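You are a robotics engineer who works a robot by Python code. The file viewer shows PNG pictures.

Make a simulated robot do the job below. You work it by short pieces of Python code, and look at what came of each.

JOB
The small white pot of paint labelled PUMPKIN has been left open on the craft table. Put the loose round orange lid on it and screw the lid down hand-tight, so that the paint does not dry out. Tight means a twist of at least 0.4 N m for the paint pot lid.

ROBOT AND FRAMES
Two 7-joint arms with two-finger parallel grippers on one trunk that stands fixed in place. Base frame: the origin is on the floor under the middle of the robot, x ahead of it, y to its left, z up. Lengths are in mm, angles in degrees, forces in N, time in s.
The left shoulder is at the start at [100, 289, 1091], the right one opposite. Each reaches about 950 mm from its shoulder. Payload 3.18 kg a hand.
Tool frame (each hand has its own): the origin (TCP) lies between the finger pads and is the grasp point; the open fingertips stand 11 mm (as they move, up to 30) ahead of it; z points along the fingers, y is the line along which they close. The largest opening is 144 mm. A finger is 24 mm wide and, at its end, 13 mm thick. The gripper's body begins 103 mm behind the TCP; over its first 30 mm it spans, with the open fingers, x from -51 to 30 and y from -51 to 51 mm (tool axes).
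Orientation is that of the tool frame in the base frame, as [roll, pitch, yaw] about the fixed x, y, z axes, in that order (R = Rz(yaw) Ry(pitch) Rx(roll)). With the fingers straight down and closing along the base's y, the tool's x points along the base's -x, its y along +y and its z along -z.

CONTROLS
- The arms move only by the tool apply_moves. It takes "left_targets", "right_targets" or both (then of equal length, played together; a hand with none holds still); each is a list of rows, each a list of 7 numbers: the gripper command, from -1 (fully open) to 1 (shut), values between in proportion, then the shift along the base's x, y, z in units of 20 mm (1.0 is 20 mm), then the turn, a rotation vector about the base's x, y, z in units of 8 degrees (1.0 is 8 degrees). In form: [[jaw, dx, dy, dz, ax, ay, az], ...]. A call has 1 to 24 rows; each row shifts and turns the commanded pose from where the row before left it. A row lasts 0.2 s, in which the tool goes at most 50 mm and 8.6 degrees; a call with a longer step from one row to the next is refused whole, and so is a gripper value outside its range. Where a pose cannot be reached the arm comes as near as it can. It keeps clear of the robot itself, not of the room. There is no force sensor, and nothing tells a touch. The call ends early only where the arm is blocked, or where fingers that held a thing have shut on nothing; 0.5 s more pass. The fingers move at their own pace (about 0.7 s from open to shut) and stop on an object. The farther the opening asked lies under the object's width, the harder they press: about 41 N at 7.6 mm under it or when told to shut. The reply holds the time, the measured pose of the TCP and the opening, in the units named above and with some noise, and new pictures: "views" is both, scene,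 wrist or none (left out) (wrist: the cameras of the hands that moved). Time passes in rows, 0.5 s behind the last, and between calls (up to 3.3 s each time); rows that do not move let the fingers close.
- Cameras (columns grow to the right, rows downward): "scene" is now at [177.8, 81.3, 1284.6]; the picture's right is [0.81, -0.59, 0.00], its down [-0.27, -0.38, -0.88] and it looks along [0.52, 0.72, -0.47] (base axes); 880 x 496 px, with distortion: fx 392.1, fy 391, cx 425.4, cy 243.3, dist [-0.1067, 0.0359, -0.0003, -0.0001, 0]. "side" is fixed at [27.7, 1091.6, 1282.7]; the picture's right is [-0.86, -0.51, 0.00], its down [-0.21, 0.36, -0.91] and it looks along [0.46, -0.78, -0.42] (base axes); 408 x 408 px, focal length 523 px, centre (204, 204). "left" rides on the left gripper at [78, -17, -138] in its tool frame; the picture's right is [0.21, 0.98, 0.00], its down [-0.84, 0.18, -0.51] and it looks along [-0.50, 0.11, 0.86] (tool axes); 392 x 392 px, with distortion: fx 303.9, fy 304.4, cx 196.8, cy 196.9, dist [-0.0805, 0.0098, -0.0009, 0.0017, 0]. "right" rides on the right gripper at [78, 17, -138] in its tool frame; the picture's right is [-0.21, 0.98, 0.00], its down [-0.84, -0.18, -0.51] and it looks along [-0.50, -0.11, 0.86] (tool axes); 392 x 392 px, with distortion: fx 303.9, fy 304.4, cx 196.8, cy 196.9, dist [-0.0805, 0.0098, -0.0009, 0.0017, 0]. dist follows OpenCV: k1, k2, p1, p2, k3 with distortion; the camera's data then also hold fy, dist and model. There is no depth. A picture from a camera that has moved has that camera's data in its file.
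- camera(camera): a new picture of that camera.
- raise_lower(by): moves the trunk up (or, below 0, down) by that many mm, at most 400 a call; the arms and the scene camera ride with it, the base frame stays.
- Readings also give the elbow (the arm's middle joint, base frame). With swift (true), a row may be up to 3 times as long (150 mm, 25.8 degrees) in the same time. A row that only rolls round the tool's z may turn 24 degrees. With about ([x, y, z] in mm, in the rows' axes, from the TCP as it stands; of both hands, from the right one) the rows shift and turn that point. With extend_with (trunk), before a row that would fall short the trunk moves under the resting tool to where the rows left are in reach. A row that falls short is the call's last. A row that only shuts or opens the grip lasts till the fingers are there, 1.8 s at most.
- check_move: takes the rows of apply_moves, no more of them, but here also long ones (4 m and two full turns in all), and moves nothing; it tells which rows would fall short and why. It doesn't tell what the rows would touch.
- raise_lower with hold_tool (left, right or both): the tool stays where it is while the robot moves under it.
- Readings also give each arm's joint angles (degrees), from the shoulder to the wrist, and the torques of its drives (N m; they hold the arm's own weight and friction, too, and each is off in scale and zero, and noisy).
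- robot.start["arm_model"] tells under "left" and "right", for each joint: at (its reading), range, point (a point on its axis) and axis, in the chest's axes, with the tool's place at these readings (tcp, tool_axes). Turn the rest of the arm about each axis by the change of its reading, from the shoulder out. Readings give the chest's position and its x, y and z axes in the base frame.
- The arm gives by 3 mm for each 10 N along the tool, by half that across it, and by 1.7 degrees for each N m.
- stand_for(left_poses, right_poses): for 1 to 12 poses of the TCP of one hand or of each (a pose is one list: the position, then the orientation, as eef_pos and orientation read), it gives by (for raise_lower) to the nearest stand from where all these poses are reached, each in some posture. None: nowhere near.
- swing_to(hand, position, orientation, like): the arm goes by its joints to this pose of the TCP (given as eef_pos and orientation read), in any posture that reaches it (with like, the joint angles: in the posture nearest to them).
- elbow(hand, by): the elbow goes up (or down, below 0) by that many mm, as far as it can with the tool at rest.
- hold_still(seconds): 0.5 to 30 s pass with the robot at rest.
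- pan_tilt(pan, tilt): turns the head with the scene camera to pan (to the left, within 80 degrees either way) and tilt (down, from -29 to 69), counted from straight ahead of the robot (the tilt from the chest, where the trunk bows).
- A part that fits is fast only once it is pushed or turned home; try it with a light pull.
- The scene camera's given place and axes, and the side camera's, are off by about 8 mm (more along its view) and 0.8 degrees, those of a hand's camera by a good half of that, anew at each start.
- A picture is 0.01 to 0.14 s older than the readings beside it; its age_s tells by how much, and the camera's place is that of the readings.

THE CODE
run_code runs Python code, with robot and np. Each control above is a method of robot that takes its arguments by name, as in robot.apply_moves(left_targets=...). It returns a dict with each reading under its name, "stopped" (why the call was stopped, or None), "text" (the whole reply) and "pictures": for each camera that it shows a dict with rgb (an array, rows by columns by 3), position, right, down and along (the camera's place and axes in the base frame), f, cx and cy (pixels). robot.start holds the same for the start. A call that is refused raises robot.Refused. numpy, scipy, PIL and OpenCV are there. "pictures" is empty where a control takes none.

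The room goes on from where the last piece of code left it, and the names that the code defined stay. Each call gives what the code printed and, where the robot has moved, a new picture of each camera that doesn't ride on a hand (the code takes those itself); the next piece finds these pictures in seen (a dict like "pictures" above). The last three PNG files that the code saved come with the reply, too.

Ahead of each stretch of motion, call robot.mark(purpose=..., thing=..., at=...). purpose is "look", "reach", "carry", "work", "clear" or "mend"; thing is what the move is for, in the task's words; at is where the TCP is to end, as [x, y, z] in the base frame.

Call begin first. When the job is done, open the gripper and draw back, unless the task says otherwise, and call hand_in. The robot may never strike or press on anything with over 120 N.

Request:
begin()

```text
The code runs in /workdir/runs/start0.
clock: 0.0
left_eef_pos: [469.5, 498.4, 1083.6]
left_orientation: [-179.9, 0.1, -179.9]
left_finger_gap: 143.8
left_joint angles: [11.6, 128.7, 11.0, 101.7, 163.9, -108.0, 50.6]
left_joint torques: [11.53, 15.68, 8.1, -5.71, 0.04, 0.06, -0.02]
left_elbow: [139.3, 568.5, 1320.5]
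right_eef_pos: [418.4, 18.3, 1141.9]
right_orientation: [-179.9, 0.0, 179.9]
right_finger_gap: 143.4
right_joint angles: [145.4, 8.4, -87.7, 91.0, -88.9, 119.2, -134.5]
right_joint torques: [17.68, 4.97, 7.53, -6.05, -0.01, -0.02, -0.02]
right_elbow: [372.1, -311.4, 1334.4]
trunk travel left (down, up): [-174.0, 195.0]
chest position: [80.2, 0.3, 1095.4]
chest axes: [[0.9709, 0.0, -0.2394], [0.0, 1.0, 0.0], [0.2394, 0.0, 0.9709]]
head pan, tilt: [54.0, 27.8]
at 0 s; pictures: scene, side
```

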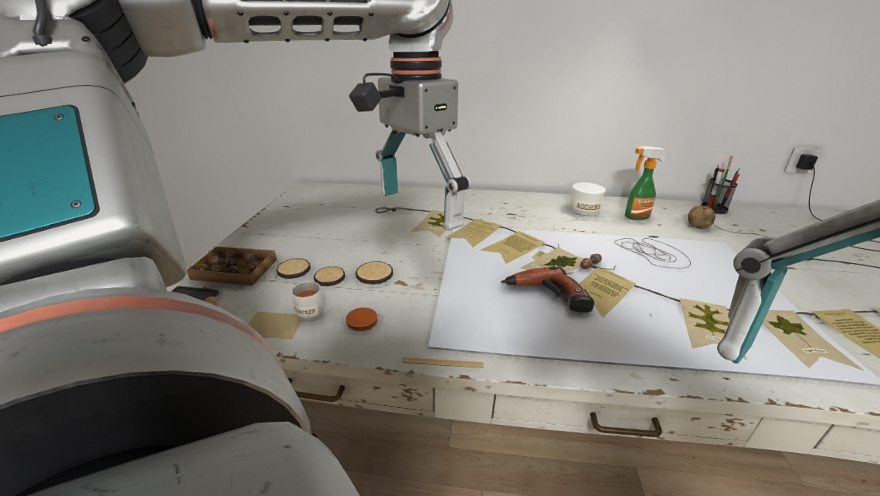

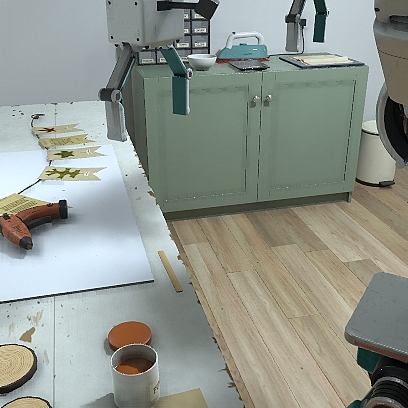

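```python
from PIL import Image
import cv2
s=robot.start
print(s.keys())
for k,v in s.items():
    if k not in('pictures','text'): print(k,v)
for k,p in s['pictures'].items():
    print(k,{a:b for a,b in p.items() if a!='rgb'})
def crop(p,box,sc,name):
    im=Image.fromarray(p['rgb'] if isinstance(p,dict) else p).crop(box)
    im=im.resize((im.width*sc,im.height*sc),Image.BICUBIC); im.save(name)
crop(s['pictures']['scene'],(240,240,420,360),6,'a.png')
crop(s['pictures']['side'],(80,300,200,408),8,'b.png')
L=robot.camera(camera='left'); print(L['text'])
crop(L['pictures']['left'],(0,0,392,392),2,'c.png')
```

```text
dict_keys(['stopped', 'text', 'clock', 'left_eef_pos', 'left_orientation', 'left_finger_gap', 'left_joint angles', 'left_joint torques', 'left_elbow', 'right_eef_pos', 'right_orientation', 'right_finger_gap', 'right_joint angles', 'right_joint torques', 'right_elbow', 'trunk travel left (down, up)', 'chest position', 'chest axes', 'head pan, tilt', 'pictures', 'arm_model'])
stopped None
clock 0.0
left_eef_pos [469.5, 498.4, 1083.6]
left_orientation [-179.9, 0.1, -179.9]
left_finger_gap 143.8
left_joint angles [11.6, 128.7, 11.0, 101.7, 163.9, -108.0, 50.6]
left_joint torques [11.53, 15.68, 8.1, -5.71, 0.04, 0.06, -0.02]
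left_elbow [139.3, 568.5, 1320.5]
right_eef_pos [418.4, 18.3, 1141.9]
right_orientation [-179.9, 0.0, 179.9]
right_finger_gap 143.4
right_joint angles [145.4, 8.4, -87.7, 91.0, -88.9, 119.2, -134.5]
right_joint torques [17.68, 4.97, 7.53, -6.05, -0.01, -0.02, -0.02]
right_elbow [372.1, -311.4, 1334.4]
trunk travel left (down, up) [-174.0, 195.0]
chest position [80.2, 0.3, 1095.4]
chest axes [[0.9709, 0.0, -0.2394], [0.0, 1.0, 0.0], [0.2394, 0.0, 0.9709]]
head pan, tilt [54.0, 27.8]
arm_model {'left': {'at': [11.62, 128.7, 11.01, 101.69, 163.86, -107.96, 50.55], 'range': [[-66.0, 170.0], [-23.0, 147.0], [-147.0, 147.0], [2.0, 144.0], [-164.0, 164.0], [-164.0, 164.0], [-172.0, 172.0]], 'point': [[20.0, 215.6, 0.0], [20.0, 288.6, 0.0], [6.3, 373.8, 66.9], [3.3, 568.9, 233.7], [106.2, 562.5, 277.5], [320.4, 499.6, 326.0], [333.6, 499.6, 272.6]], 'axis': [[0.0, -1.0, 0.0], [0.9795, 0.0, 0.2014], [0.1259, -0.7804, -0.6125], [0.3413, 0.6138, -0.7119], [-0.9377, 0.2751, -0.2125], [-0.7687, -0.5511, 0.3248], [-0.2403, -0.0004, 0.9707]], 'slides': [False, False, False, False, False, False, False], 'tcp': [380.7, 499.7, 82.4], 'tool_axes': [[-0.9707, -0.0011, -0.2403], [-0.0011, 1.0, 0.0001], [0.2403, 0.0004, -0.9707]]}, 'right': {'at': [145.36, 8.43, -87.71, 91.02, -88.9, 119.17, -134.48], 'range': [[-66.0, 170.0], [-23.0, 147.0], [-147.0, 147.0], [2.0, 144.0], [-164.0, 164.0], [-164.0, 164.0], [-172.0, 172.0]], 'point': [[20.0, -215.6, 0.0], [20.0, -288.6, 0.0], [81.4, -304.6, 88.9], [226.3, -311.1, 300.7], [248.2, -208.6, 340.1], [257.5, 17.8, 369.5], [270.6, 17.8, 316.1]], 'axis': [[0.0, -1.0, 0.0], [0.8228, 0.0, -0.5684], [0.5622, -0.1467, 0.8139], [-0.8254, -0.0395, 0.5631], [0.0405, 0.9908, 0.1288], [-0.4809, 0.6067, -0.633], [0.2383, 0.0001, -0.9712]], 'slides': [False, False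, False, False, False, False, False], 'tcp': [317.3, 17.9, 125.8], 'tool_axes': [[-0.9712, -0.0001, -0.2383], [-0.0001, 1.0, 0.0001], [0.2383, 0.0001, -0.9712]]}}
scene {'position': array([ 177.8,   81.3, 1284.6]), 'right': array([ 0.8086, -0.5883,  0.    ]), 'down': array([-0.2741, -0.3767, -0.8848]), 'along': array([ 0.5206,  0.7155, -0.4659]), 'f': 392.1, 'cx': 425.4, 'cy': 243.3, 'fy': 391.0, 'dist': array([-1.067e-01,  3.590e-02, -3.000e-04, -1.000e-04,  0.000e+00]), 'model': 'radial', 'age_s': 0.097}
right {'position': array([ 339.8,   33.6, 1281.5]), 'right': array([ 2.082e-01,  9.781e-01, -4.000e-04]), 'down': array([ 0.8434, -0.1794,  0.5065]), 'along': array([ 0.4953, -0.1058, -0.8623]), 'f': 303.9, 'cx': 196.8, 'cy': 196.9, 'fy': 304.4, 'dist': array([-0.0805,  0.0098, -0.0009,  0.0017,  0.    ]), 'model': 'radial', 'age_s': 0.089}
left {'position': array([ 390. ,  482.4, 1223.4]), 'right': array([-2.097e-01,  9.778e-01, -6.000e-04]), 'down': array([0.842 , 0.181 , 0.5082]), 'along': array([ 0.497 ,  0.1061, -0.8612]), 'f': 303.9, 'cx': 196.8, 'cy': 196.9, 'fy': 304.4, 'dist': array([-0.0805,  0.0098, -0.0009,  0.0017,  0.    ]), 'model': 'radial', 'age_s': 0.106}
side {'position': array([  27.7, 1091.6, 1282.7]), 'right': array([-0.8629, -0.5053,  0.    ]), 'down': array([-0.2107,  0.3598, -0.9089]), 'along': array([ 0.4593, -0.7843, -0.417 ]), 'f': 522.9, 'cx': 204.0, 'cy': 204.0, 'age_s': 0.117}
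taken
at 0 s; pictures: a.png, b.png, c.png
```

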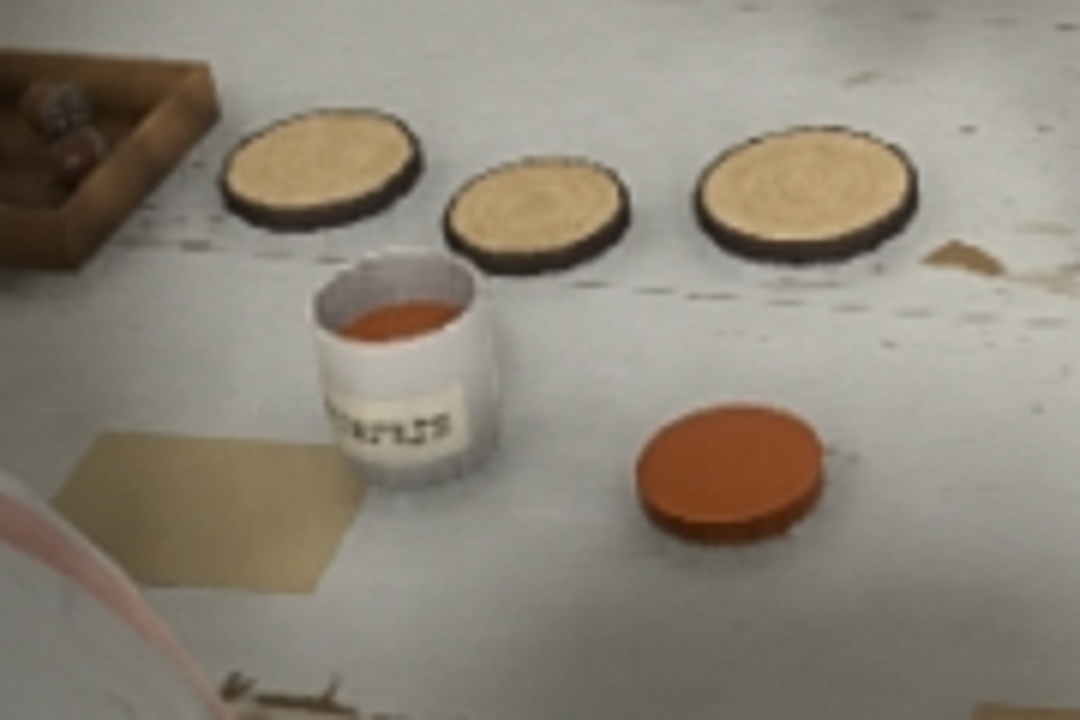

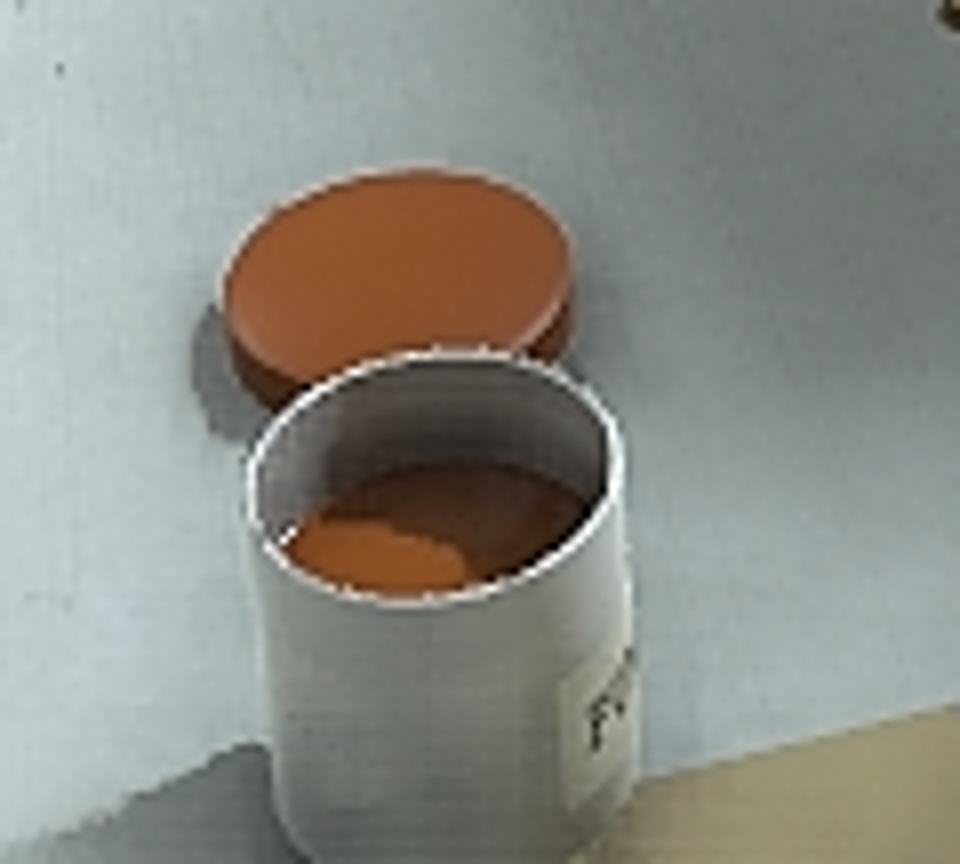

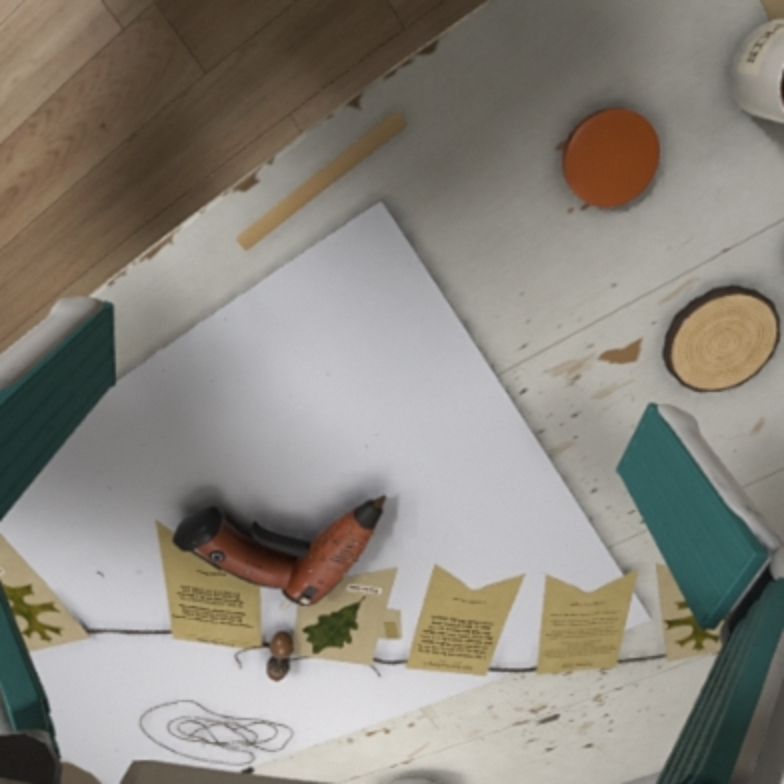

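```python
from scipy.spatial.transform import Rotation as Rot
from scipy.optimize import least_squares
def Kd(p):
    K=np.array([[p['f'],0,p['cx']],[0,p.get('fy',p['f']),p['cy']],[0,0,1.]])
    return K,np.array(p.get('dist',np.zeros(5)),float)
def Rc(p):
    R=np.array([p['right'],p['down'],p['along']],float)
    u,_,v=np.linalg.svd(R); return u@v
def ray(p,uv):
    K,d=Kd(p)
    n=cv2.undistortPointsIter(np.array([[uv]],float),K,d,None,None,(3,100,1e-9))[0,0]
    v=Rc(p).T@np.array([n[0],n[1],1]); return np.array(p['position'],float),v/np.linalg.norm(v)
def proj(p,X):
    K,d=Kd(p); X=np.atleast_2d(X).astype(float)
    c=(X-p['position'])@Rc(p).T
    return cv2.projectPoints(c,np.zeros(3),np.zeros(3),K,d)[0][:,0]
def tri(*obs):
    A=np.zeros((3,3));b=np.zeros(3);rs=[ray(*o) for o in obs]
    for o,v in rs:
        M=np.eye(3)-np.outer(v,v);A+=M;b+=M@o
    X=np.linalg.solve(A,b)
    return X.round(1),[round(float(np.linalg.norm(np.cross(X-o,v))),1) for o,v in rs]
def onz(p,uv,z):
    o,v=ray(p,uv); return o+v*(z-o[2])/v[2]
P0=s['pictures'];sc,sd,lf=P0['scene'],P0['side'],L['pictures']['left']
print('lid',tri((sc,(361,316.8)),(sd,(129.1,334.5)),(lf,(305.5,78))))
print('lid',tri((sc,(361,316.8)),(sd,(129.1,334.5))))
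print('lid',tri((sc,(361,316.8)),(lf,(305.5,78))))
print('lid',tri((sd,(129.1,334.5)),(lf,(305.5,78))))
print('rim',tri((sc,(305.5,288.8)),(sd,(134,359.1))))
print('paper corner',tri((sc,(428.5,346)),(sd,(154,280)),(lf,(190.5,101))))
print('gun tip',tri((sc,(500,282)),(sd,(29,250)),(lf,(192,248))))
Image.fromarray(sc['rgb']).resize((1760,992),Image.BICUBIC).save('a.png')
crop(sd,(0,0,408,408),3,'b.png')
crop(P0['right'],(0,0,392,392),2,'c.png')
```

```text
lid (array([423.1, 633.4, 810.4]), [4.9, 5.0, 0.6])
lid (array([423.2, 632.9, 810.2]), [4.9, 4.9])
lid (array([424.1, 630.9, 816.1]), [1.9, 1.9])
lid (array([421.1, 633.5, 808.1]), [2.3, 2.3])
rim (array([350.2, 713.5, 859.1]), [5.1, 5.1])
paper corner (array([482.3, 494. , 806.1]), [5.5, 8.2, 3.2])
gun tip (array([713.8, 546.5, 823.9]), [3.6, 7.1, 5.8])
at 0 s; pictures: a.png, b.png, c.png
```

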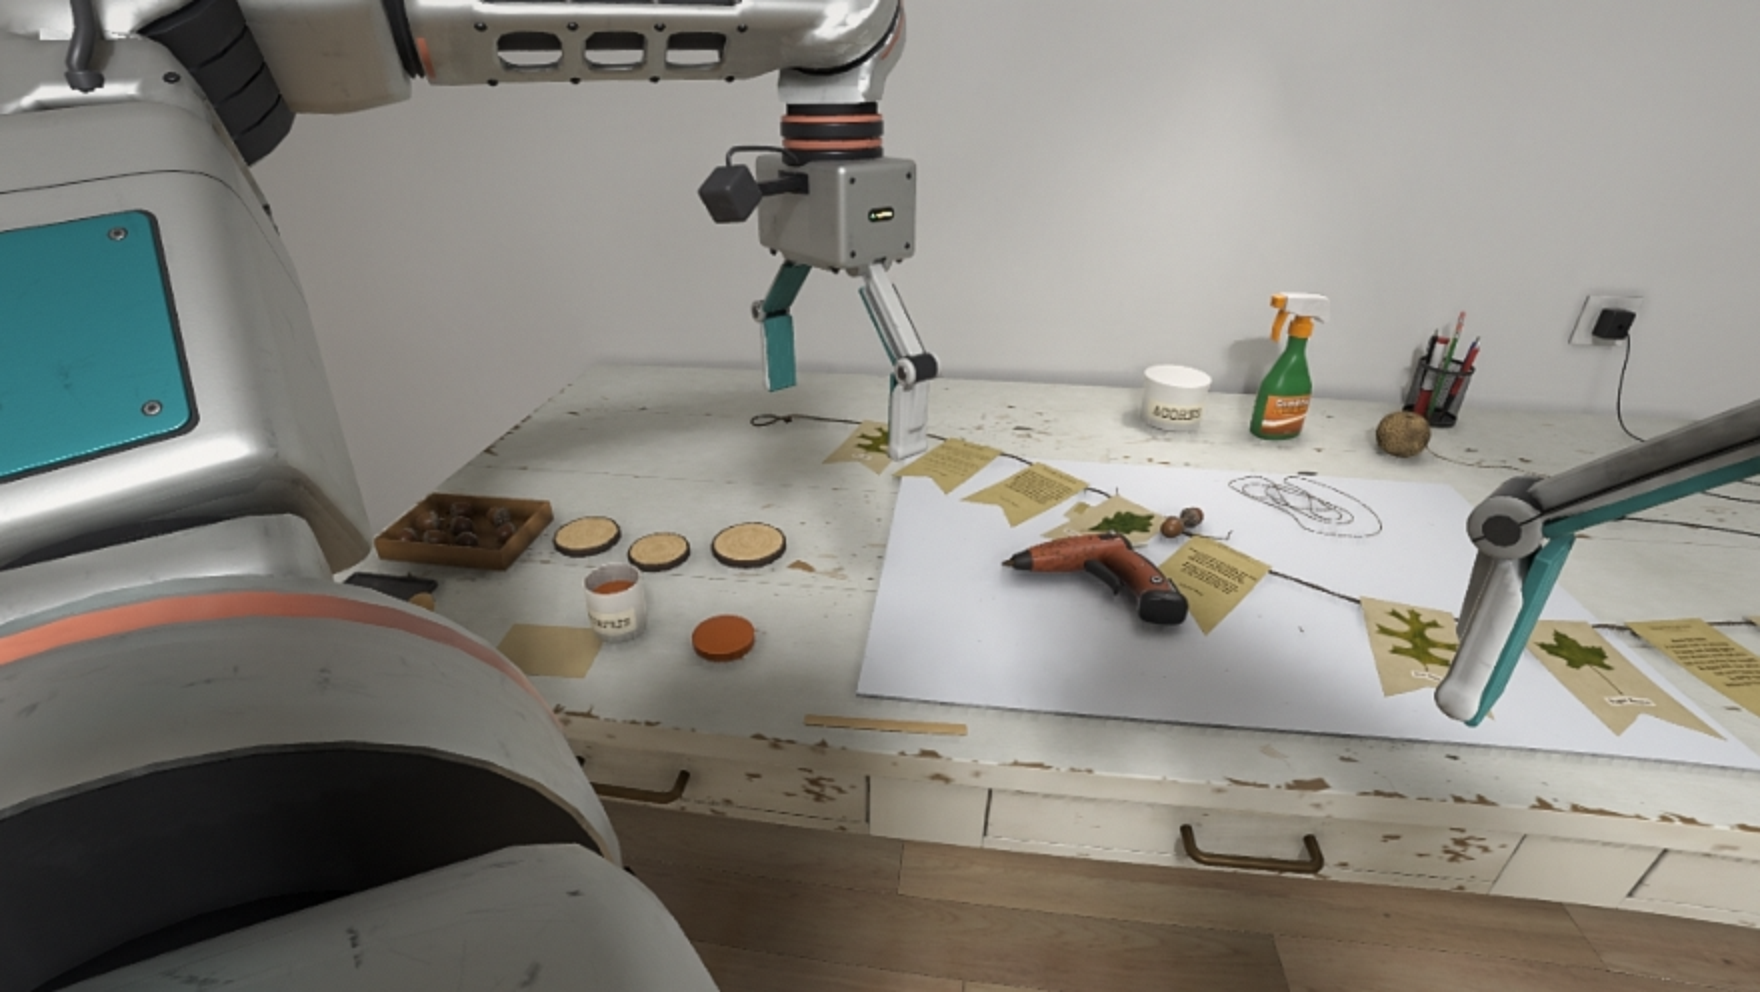

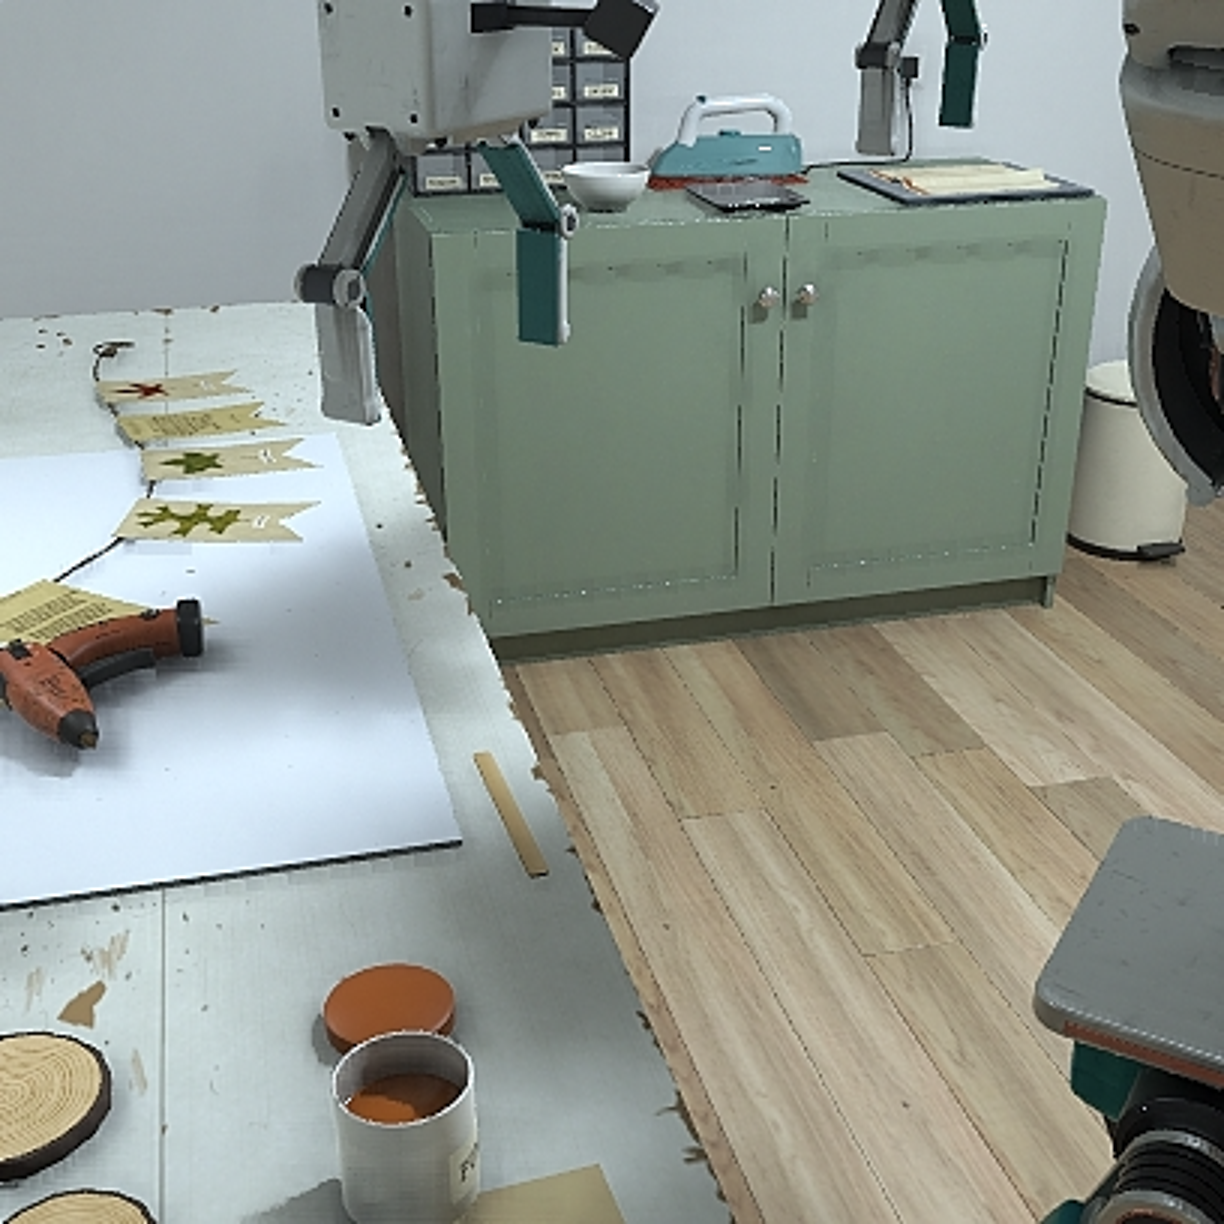

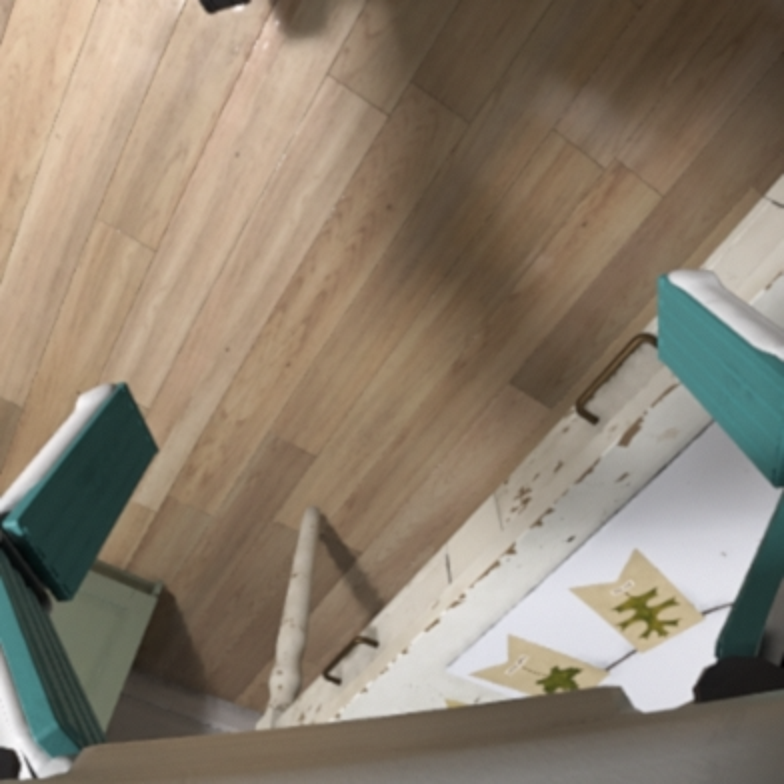

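```python
def ortho(p,z,x0=200,x1=700,y0=350,y1=900,k=2):
    # image: up = +x, left = +y
    xs=np.arange(x1,x0,-1/k);ys=np.arange(y1,y0,-1/k)
    Y,X=np.meshgrid(ys,xs)
    uv=proj(p,np.c_[X.ravel(),Y.ravel(),np.full(X.size,z)]).astype(np.float32).reshape(*X.shape,2)
    im=cv2.remap(p['rgb'],uv[...,0],uv[...,1],cv2.INTER_CUBIC).copy()
    for x in range(int(np.ceil(x0/50))*50,x1,50):
        r=int((x1-x)*k);cv2.line(im,(0,r),(im.shape[1],r),(0,0,255),1);cv2.putText(im,'x%d'%x,(2,r-2),0,0.45,(255,255,0),1)
    for y in range(int(np.ceil(y0/50))*50,y1,50):
        c=int((y1-y)*k);cv2.line(im,(c,0),(c,im.shape[0]),(0,0,255),1);cv2.putText(im,'y%d'%y,(c+2,12),0,0.45,(255,255,0),1)
    return im
Image.fromarray(ortho(sc,802)).save('a.png');Image.fromarray(ortho(lf,799)).save('b.png');Image.fromarray(ortho(sd,797)).save('c.png')
def Rside(az,pitch):
    a,t=np.radians([az,pitch]);z=np.array([np.cos(a)*np.cos(t),np.sin(a)*np.cos(t),-np.sin(t)])
    x=np.array([np.cos(a)*np.sin(t),np.sin(a)*np.sin(t),np.cos(t)]);return Rot.from_matrix(np.c_[x,np.cross(z,x),z])
def Rdown(yaw): return Rot.from_euler('xyz',[180,0,yaw],degrees=True)
def eul(R): return [float(v) for v in R.as_euler('xyz',degrees=True)]
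for xy in [(350,713),(345,670),(350,630),(370,600),(390,575),(430,550),(520,500)]:
    for az,pt in [(75,12),(60,12),(70,20)]:
        try:
            r=robot.stand_for(left_poses=[[*xy,880]+eul(Rdown(180))],right_poses=[[*xy,824]+eul(Rside(az,pt))])
            print(xy,az,pt,r['text'])
        except robot.Refused as e: print(xy,e)
```

```text
(350, 713) 75 12 by: None
(350, 713) 60 12 by: None
(350, 713) 70 20 by: None
(345, 670) 75 12 by: None
(345, 670) 60 12 by: None
(345, 670) 70 20 by: None
(350, 630) 75 12 by: None
(350, 630) 60 12 by: None
(350, 630) 70 20 by: None
(370, 600) 75 12 by: None
(370, 600) 60 12 by: None
(370, 600) 70 20 by: None
(390, 575) 75 12 by: None
(390, 575) 60 12 by: None
(390, 575) 70 20 by: None
(430, 550) 75 12 by: None
(430, 550) 60 12 by: None
(430, 550) 70 20 by: None
(520, 500) 75 12 by: None
(520, 500) 60 12 by: None
(520, 500) 70 20 by: None
at 0 s; pictures: scene, side, a.png, b.png, c.png
```

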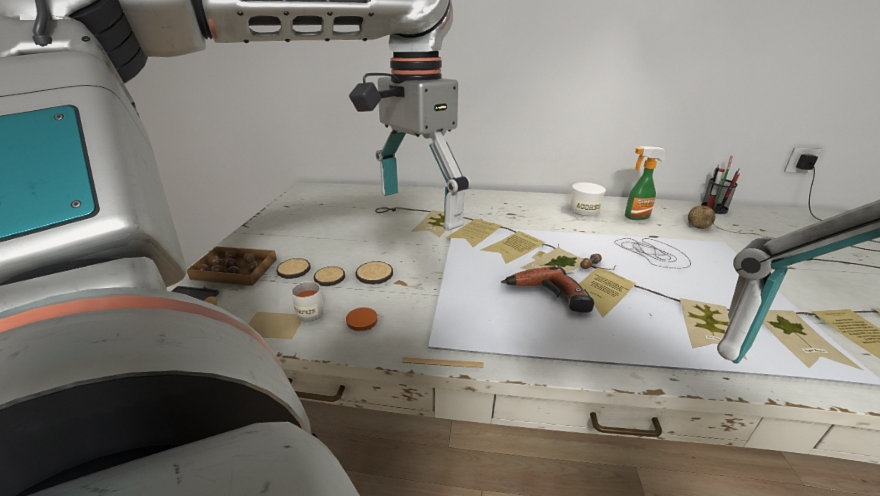

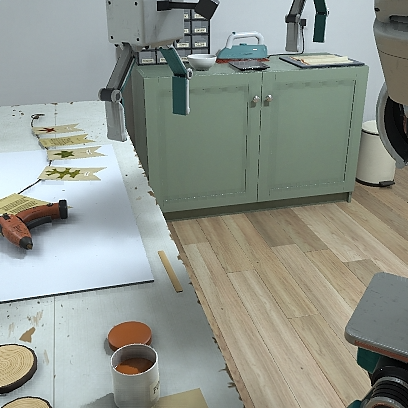

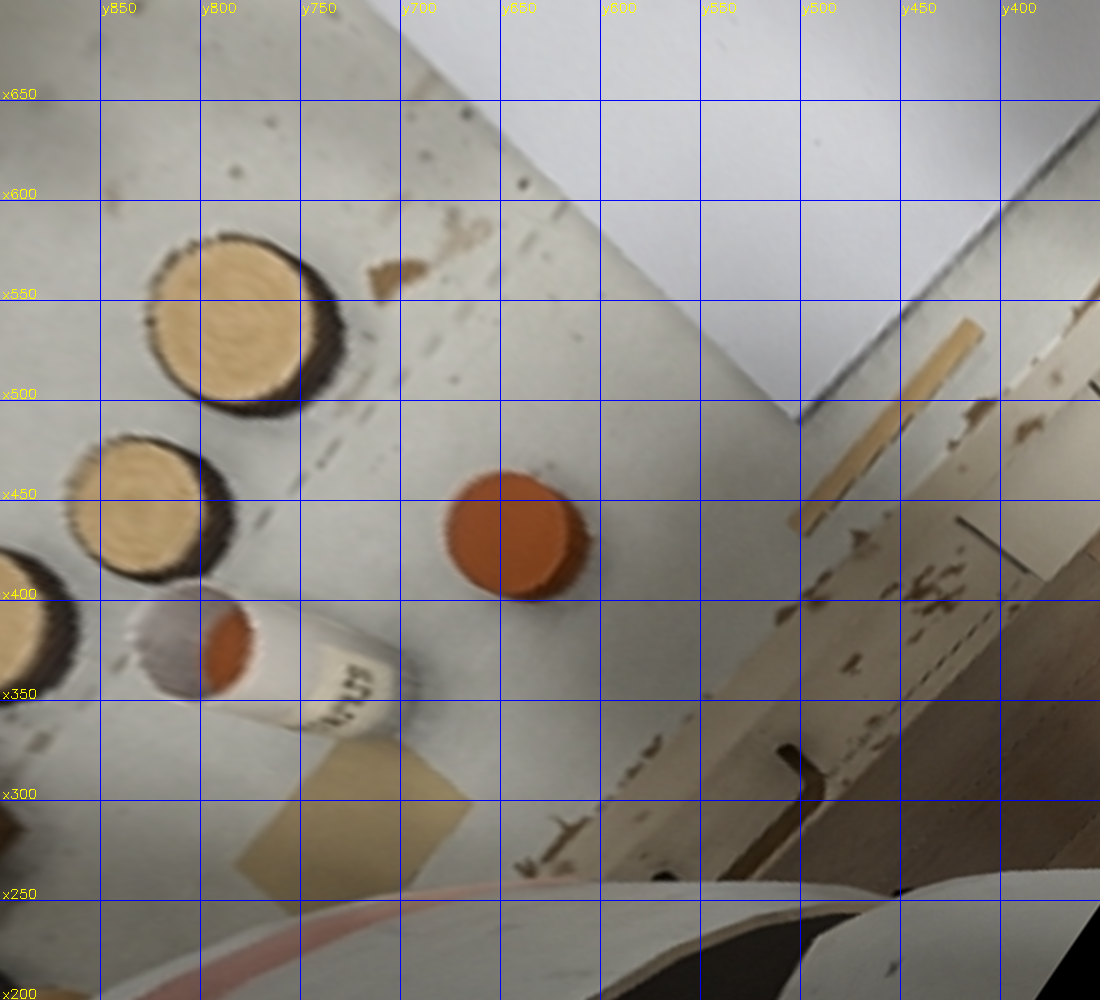

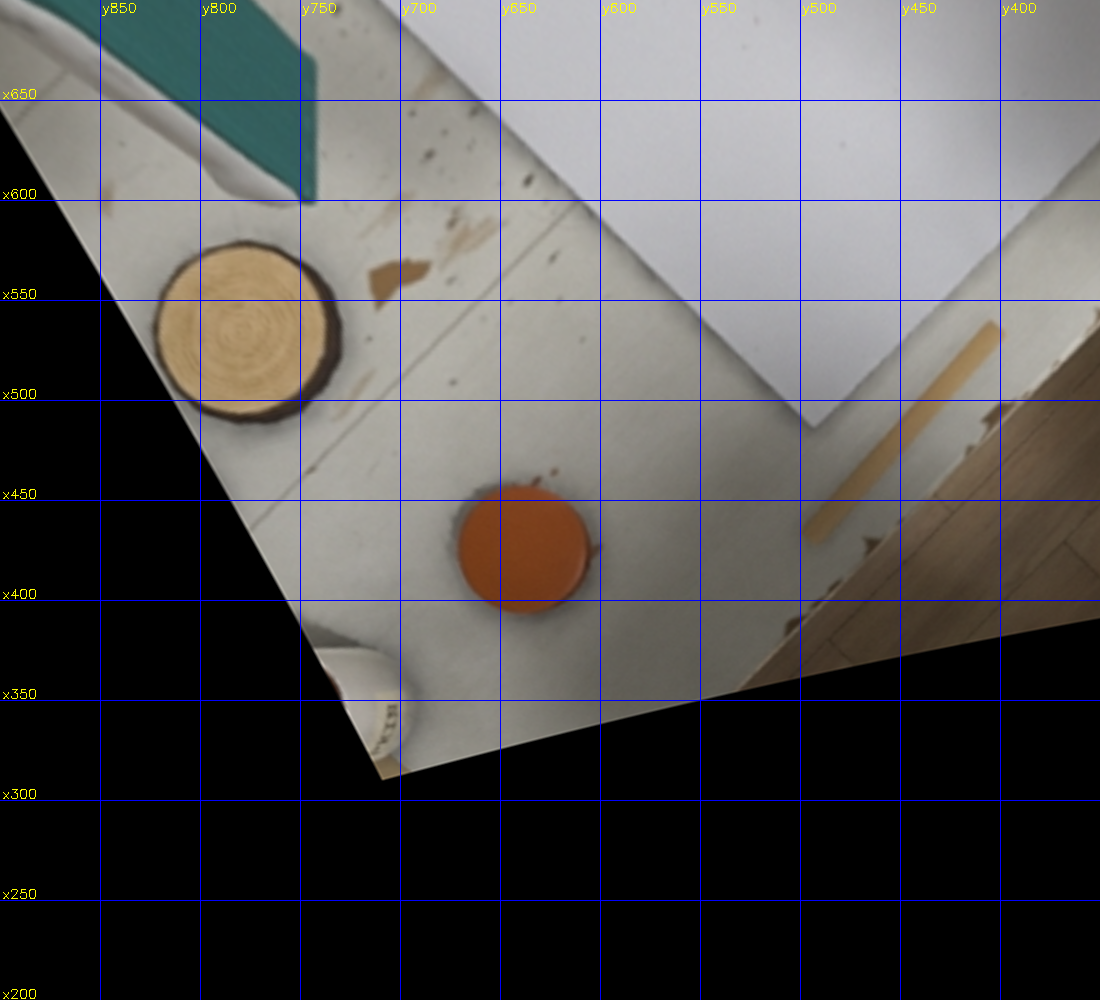

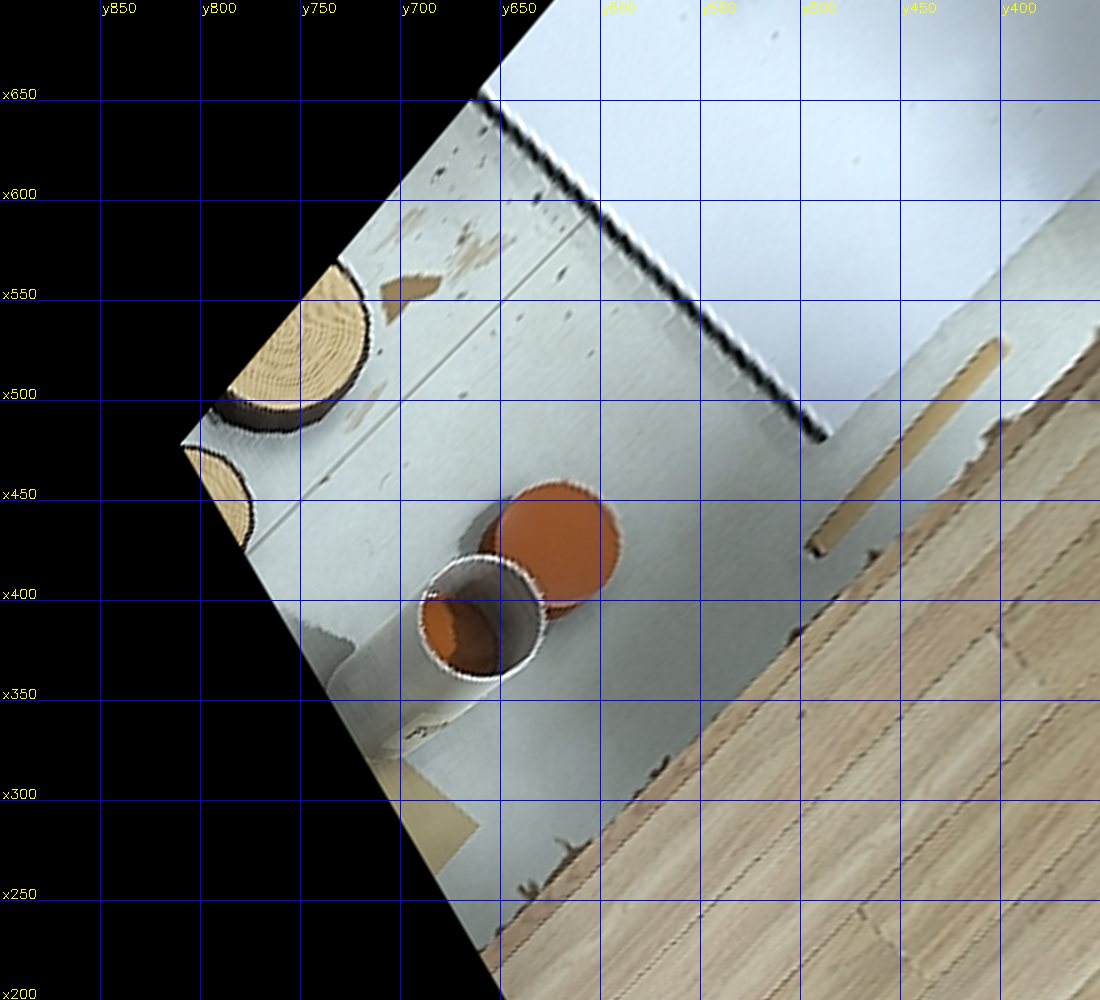

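```python
AM=s['arm_model']
def fk(h,q,st,full=False):
    m=AM[h];R=np.eye(3);t=np.zeros(3);pts=[];axs=[]
    for i in range(7):
        a=np.array(m['axis'][i]);a=a/np.linalg.norm(a);p=np.array(m['point'][i])
        pts.append(R@p+t);axs.append(R@a)
        Ri=Rot.from_rotvec(a*np.radians(q[i]-m['at'][i])).as_matrix()
        t=R@(p-Ri@p)+t;R=R@Ri
    C=np.array(st['chest axes']).T;c=np.array(st['chest position'])
    pos=C@(R@np.array(m['tcp'])+t)+c;Rt=Rot.from_matrix(C@R@np.array(m['tool_axes']).T)
    if full: return pos,Rt,np.array(pts)@C.T+c,np.array(axs)@C.T
    return pos,Rt
def ik(h,pos,R,st,q0=None,w=0.002):
    m=AM[h];rg=np.array(m['range']);q0=np.clip(np.array(q0 if q0 is not None else st[h+'_joint angles'],float),rg[:,0]+1e-3,rg[:,1]-1e-3)
    def f(q):
        p,r=fk(h,q,st);return np.r_[p-pos,(r*R.inv()).as_rotvec()*300,w*(q-q0)]
    r=least_squares(f,q0,bounds=(rg[:,0],rg[:,1]),max_nfev=60);return r.x.round(1),round(float(np.linalg.norm(r.fun[:6])),1)
print(fk('right',s['right_joint angles'],s)[0])
import time
for xy in [(430,550),(450,530),(530,490),(560,460),(590,430),(620,400)]:
    for az,pt in [(90,15),(75,15),(60,15),(80,25)]:
        t=time.time()
        r=robot.stand_for(right_poses=[[*xy,826]+eul(Rside(az,pt))])
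        print(xy,az,pt,r['text'],ik('right',np.array([*xy,826]),Rside(az,pt),s,q0=[70,-15,-88,40,-88,20,-134]),round(time.time()-t,1))
```

```text
[ 418.19395771   18.32387243 1141.81739883]
(430, 550) 90 15 by: None (array([  71.1,  -23. ,  -90. ,   63.9, -120.3,   13.1,   -9.5]), 90.9) 0.1
(430, 550) 75 15 by: None (array([  65.6,  -23. ,  -86.9,   67.7, -164. ,   21.1,   25.9]), 94.7) 0.2
(430, 550) 60 15 by: None (array([  61.5,  -23. ,  -90. ,   73.1,   -2.3,  -36.8, -107.5]), 111.1) 0.1
(430, 550) 80 25 by: None (array([  72.8,  -23. ,  -90. ,   69.3, -152.7,   27.2,   20.2]), 101.0) 0.1
(450, 530) 90 15 by: None (array([  72.8,  -23. ,  -90. ,   61.4, -107.8,   12.7,  -20.4]), 74.2) 0.1
(450, 530) 75 15 by: None (array([  68.6,  -23. ,  -90. ,   67. ,   15.6,  -21.3, -128.2]), 74.9) 0.1
(450, 530) 60 15 by: None (array([  63.7,  -23. ,  -90. ,   71.8,   -0.8,  -36.8, -106.6]), 92.3) 0.1
(450, 530) 80 25 by: None (array([  74.7,  -23. ,  -90. ,   67.3, -148.2,   26.5,   17.8]), 82.9) 0.2
(530, 490) 90 15 by: None (array([ 78.1, -23. , -90. ,  50.9, -62.1,  16.1, -63.8]), 55.6) 0.1
(530, 490) 75 15 by: None (array([  74.9,  -23. ,  -90. ,   57.6, -155.3,   13.3,   31.2]), 47.5) 0.2
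(530, 490) 60 15 by: None (array([  71.2,  -23. ,  -90. ,   63.9,    3.2,  -31.1, -105.9]), 59.2) 0.1
(530, 490) 80 25 by: None (array([ 8.040e+01, -2.300e+01, -9.000e+01,  5.750e+01, -1.239e+02,
        2.180e+01, -1.000e-01]), 56.5) 0.1
(560, 460) 90 15 by: None (array([ 79.8, -23. , -90. ,  45.4, -49. ,  21.1, -78.4]), 40.0) 0.1
(560, 460) 75 15 by: None (array([  76.9,  -23. ,  -90. ,   52.7, -134.6,    9.8,   13.9]), 26.7) 0.1
(560, 460) 60 15 by: None (array([  73.4,  -23. ,  -90. ,   60.3,    4.6,  -28.6, -106.4]), 35.2) 0.1
(560, 460) 80 25 by: None (array([  82.3,  -23. ,  -90. ,   52.6, -108.8,   21.3,  -13.9]), 36.7) 0.1
(590, 430) 90 15 by: None (array([ 81.3, -23. , -90. ,  39.3, -41. ,  27.5, -89. ]), 28.5) 0.1
(590, 430) 75 15 by: None (array([ 78.7, -23. , -90. ,  47. , -91.6,   8.3, -27.1]), 9.3) 0.1
(590, 430) 60 15 by: None (array([  75.4,  -23. ,  -90. ,   55.9,    6. ,  -24.9, -107.8]), 13.2) 0.1
(590, 430) 80 25 by: None (array([ 84. , -23. , -90. ,  46.9, -91.1,  22.2, -31.4]), 20.3) 0.1
(620, 400) 90 15 by: None (array([ 82.6, -23. , -90. ,  32.8, -36.6,  34.7, -96.8]), 21.4) 0.1
(620, 400) 75 15 by: -100.0 (array([ 75.1, -22.3, -78.9,  42.6, -80.9,  16.9, -53.7]), 0.0) 0.2
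(620, 400) 60 15 by: None (array([  79.1,  -21.6,  -92.9,   53.1,    5.9,  -20.6, -104.4]), 0.0) 0.1
(620, 400) 80 25 by: None (array([ 85.4, -23. , -90. ,  40.5, -74.3,  25.3, -49.7]), 8.1) 0.1
at 0 s; pictures: scene, side
```

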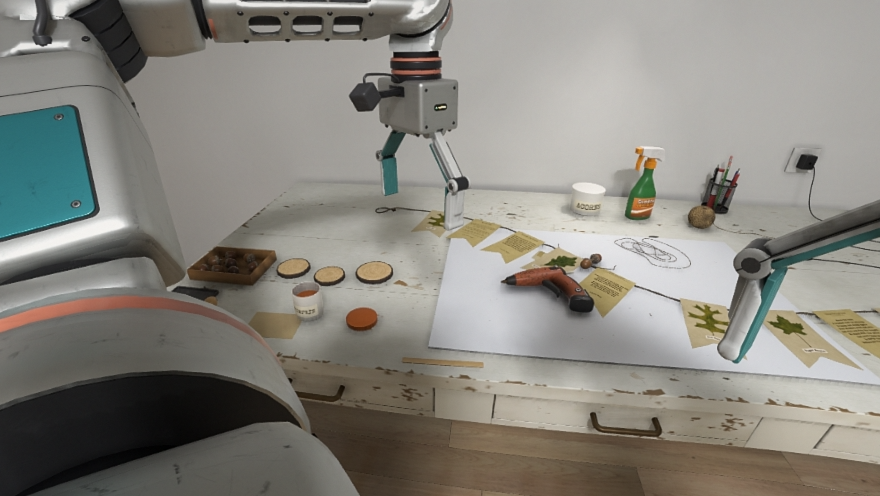

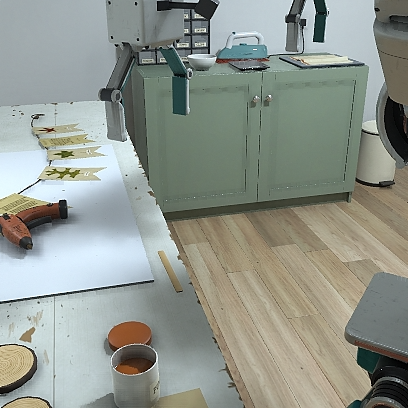

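```python
Image.fromarray(ortho(sc,807,450,950,50,650)).save('a.png');Image.fromarray(ortho(lf,804,450,950,50,650)).save('b.png')
for xy in [(650,385),(665,370),(680,355),(695,340),(710,325),(730,305)]:
    for az,pt in [(75,12),(65,12),(55,12),(45,12),(65,20)]:
        r=robot.stand_for(left_poses=[[*xy,890]+eul(Rdown(180))],right_poses=[[*xy,828]+eul(Rside(az,pt))])
        print(xy,az,pt,r['text'],ik('right',np.array([*xy,828]),Rside(az,pt),s,q0=[70,-15,-88,40,-88,20,-134]))
```

```text
(650, 385) 75 12 by: -100.0 (array([ 76.9, -23. , -80.4,  34.8, -47. ,  19.4, -86.5]), 0.0)
(650, 385) 65 12 by: None (array([ 81.3, -20.4, -95.3,  46.1, -20.7,  -5. , -83.3]), 0.0)
(650, 385) 55 12 by: None (array([  72.9,  -21.6,  -83.6,   50.6,   -3.9,  -21.2, -106.3]), 0.0)
(650, 385) 45 12 by: None (array([ 74.8, -23. , -90. ,  53.7,  -6.5, -38. , -86.9]), 8.2)
(650, 385) 65 20 by: -100.0 (array([  75.4,  -21.9,  -76.6,   46.7, -133.6,   21.3,   -2.4]), 0.0)
(665, 370) 75 12 by: -100.0 (array([ 76.5, -22.1, -77. ,  33.7, -50.7,  22.7, -87.6]), 0.0)
(665, 370) 65 12 by: None (array([  66.7,  -21.4,  -63.8,   46. , -119. ,   15.9,  -31.4]), 0.0)
(665, 370) 55 12 by: None (array([  74.3,  -19.6,  -84.5,   51.2,   -3.3,  -19.7, -105.6]), 0.0)
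(665, 370) 45 12 by: None (array([ 71.7, -23. , -83.7,  51.4,  -8.8, -34.6, -94.2]), 0.0)
(665, 370) 65 20 by: -100.0 (array([  73.3,  -21. ,  -70.5,   46.7, -130.3,   23.8,  -13.6]), 0.0)
(680, 355) 75 12 by: -100.0 (array([ 76.8, -21.3, -74.9,  32. , -51.2,  25.8, -90.3]), 0.0)
(680, 355) 65 12 by: None (array([  67.9,  -19.7,  -64. ,   45.5, -110.8,   16.1,  -38.2]), 0.0)
(680, 355) 55 12 by: 0.0 (array([  76.3,  -17.7,  -86.6,   51.3,   -4. ,  -18. , -102.4]), 0.0)
(680, 355) 45 12 by: -100.0 (array([  65.1,  -22.5,  -70.9,   52.3,   -9.5,  -30.4, -111.7]), 0.0)
(680, 355) 65 20 by: -100.0 (array([  70.2,  -21.1,  -61.7,   46.2, -129.9,   28. ,  -25.7]), 0.0)
(695, 340) 75 12 by: -100.0 (array([ 77. , -21. , -71.9,  29.5, -52.9,  29.5, -93. ]), 0.0)
(695, 340) 65 12 by: -100.0 (array([ 75.8, -16.2, -79.3,  44.7, -83.1,   8.3, -43.8]), 0.0)
(695, 340) 55 12 by: -100.0 (array([ 78.1, -15.9, -88.4,  51.2,  -5.4, -16. , -98.9]), 0.0)
(695, 340) 45 12 by: -100.0 (array([ 71.5, -19.2, -80.2,  52.8,  -7.6, -30.7, -99.9]), 0.0)
(695, 340) 65 20 by: -100.0 (array([  74. ,  -18.4,  -67.9,   45.4, -119.7,   24.8,  -25.9]), 0.0)
(710, 325) 75 12 by: -100.0 (array([ 78.6, -20.9, -73.2,  25.9, -47.6,  32.7, -98.1]), 0.0)
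(710, 325) 65 12 by: -100.0 (array([ 75.6, -15.3, -76.8,  43.4, -73.8,  10.9, -56.4]), 0.0)
(710, 325) 55 12 by: -100.0 (array([ 79.7, -14.4, -90. ,  50.8,  -7.5, -13.9, -95.4]), 0.0)
(710, 325) 45 12 by: -100.0 (array([  69.9,  -17.8,  -75.7,   52.9,   -6.4,  -28.1, -107.1]), 0.0)
(710, 325) 65 20 by: -100.0 (array([  76.2,  -16.7,  -70.6,   44.3, -110.6,   23.3,  -30.4]), 0.0)
(730, 305) 75 12 by: -100.0 (array([  80.9,  -22.9,  -73.7,   16.6,  -42.3,   39.7, -106.2]), 0.0)
(730, 305) 65 12 by: -100.0 (array([ 77. , -14. , -77.4,  41. , -58.1,  13.2, -71.7]), 0.0)
(730, 305) 55 12 by: -100.0 (array([ 81.3, -12.6, -91.5,  49.6, -11.5, -10.7, -90.5]), 0.0)
(730, 305) 45 12 by: -100.0 (array([  71.7,  -15.4,  -76.6,   52.7,   -5. ,  -25.6, -107.1]), 0.0)
(730, 305) 65 20 by: -100.0 (array([ 80.9, -14.4, -79.2,  42. , -90.3,  19.5, -38.6]), 0.0)
at 0 s; pictures: scene, side, a.png, b.png
```

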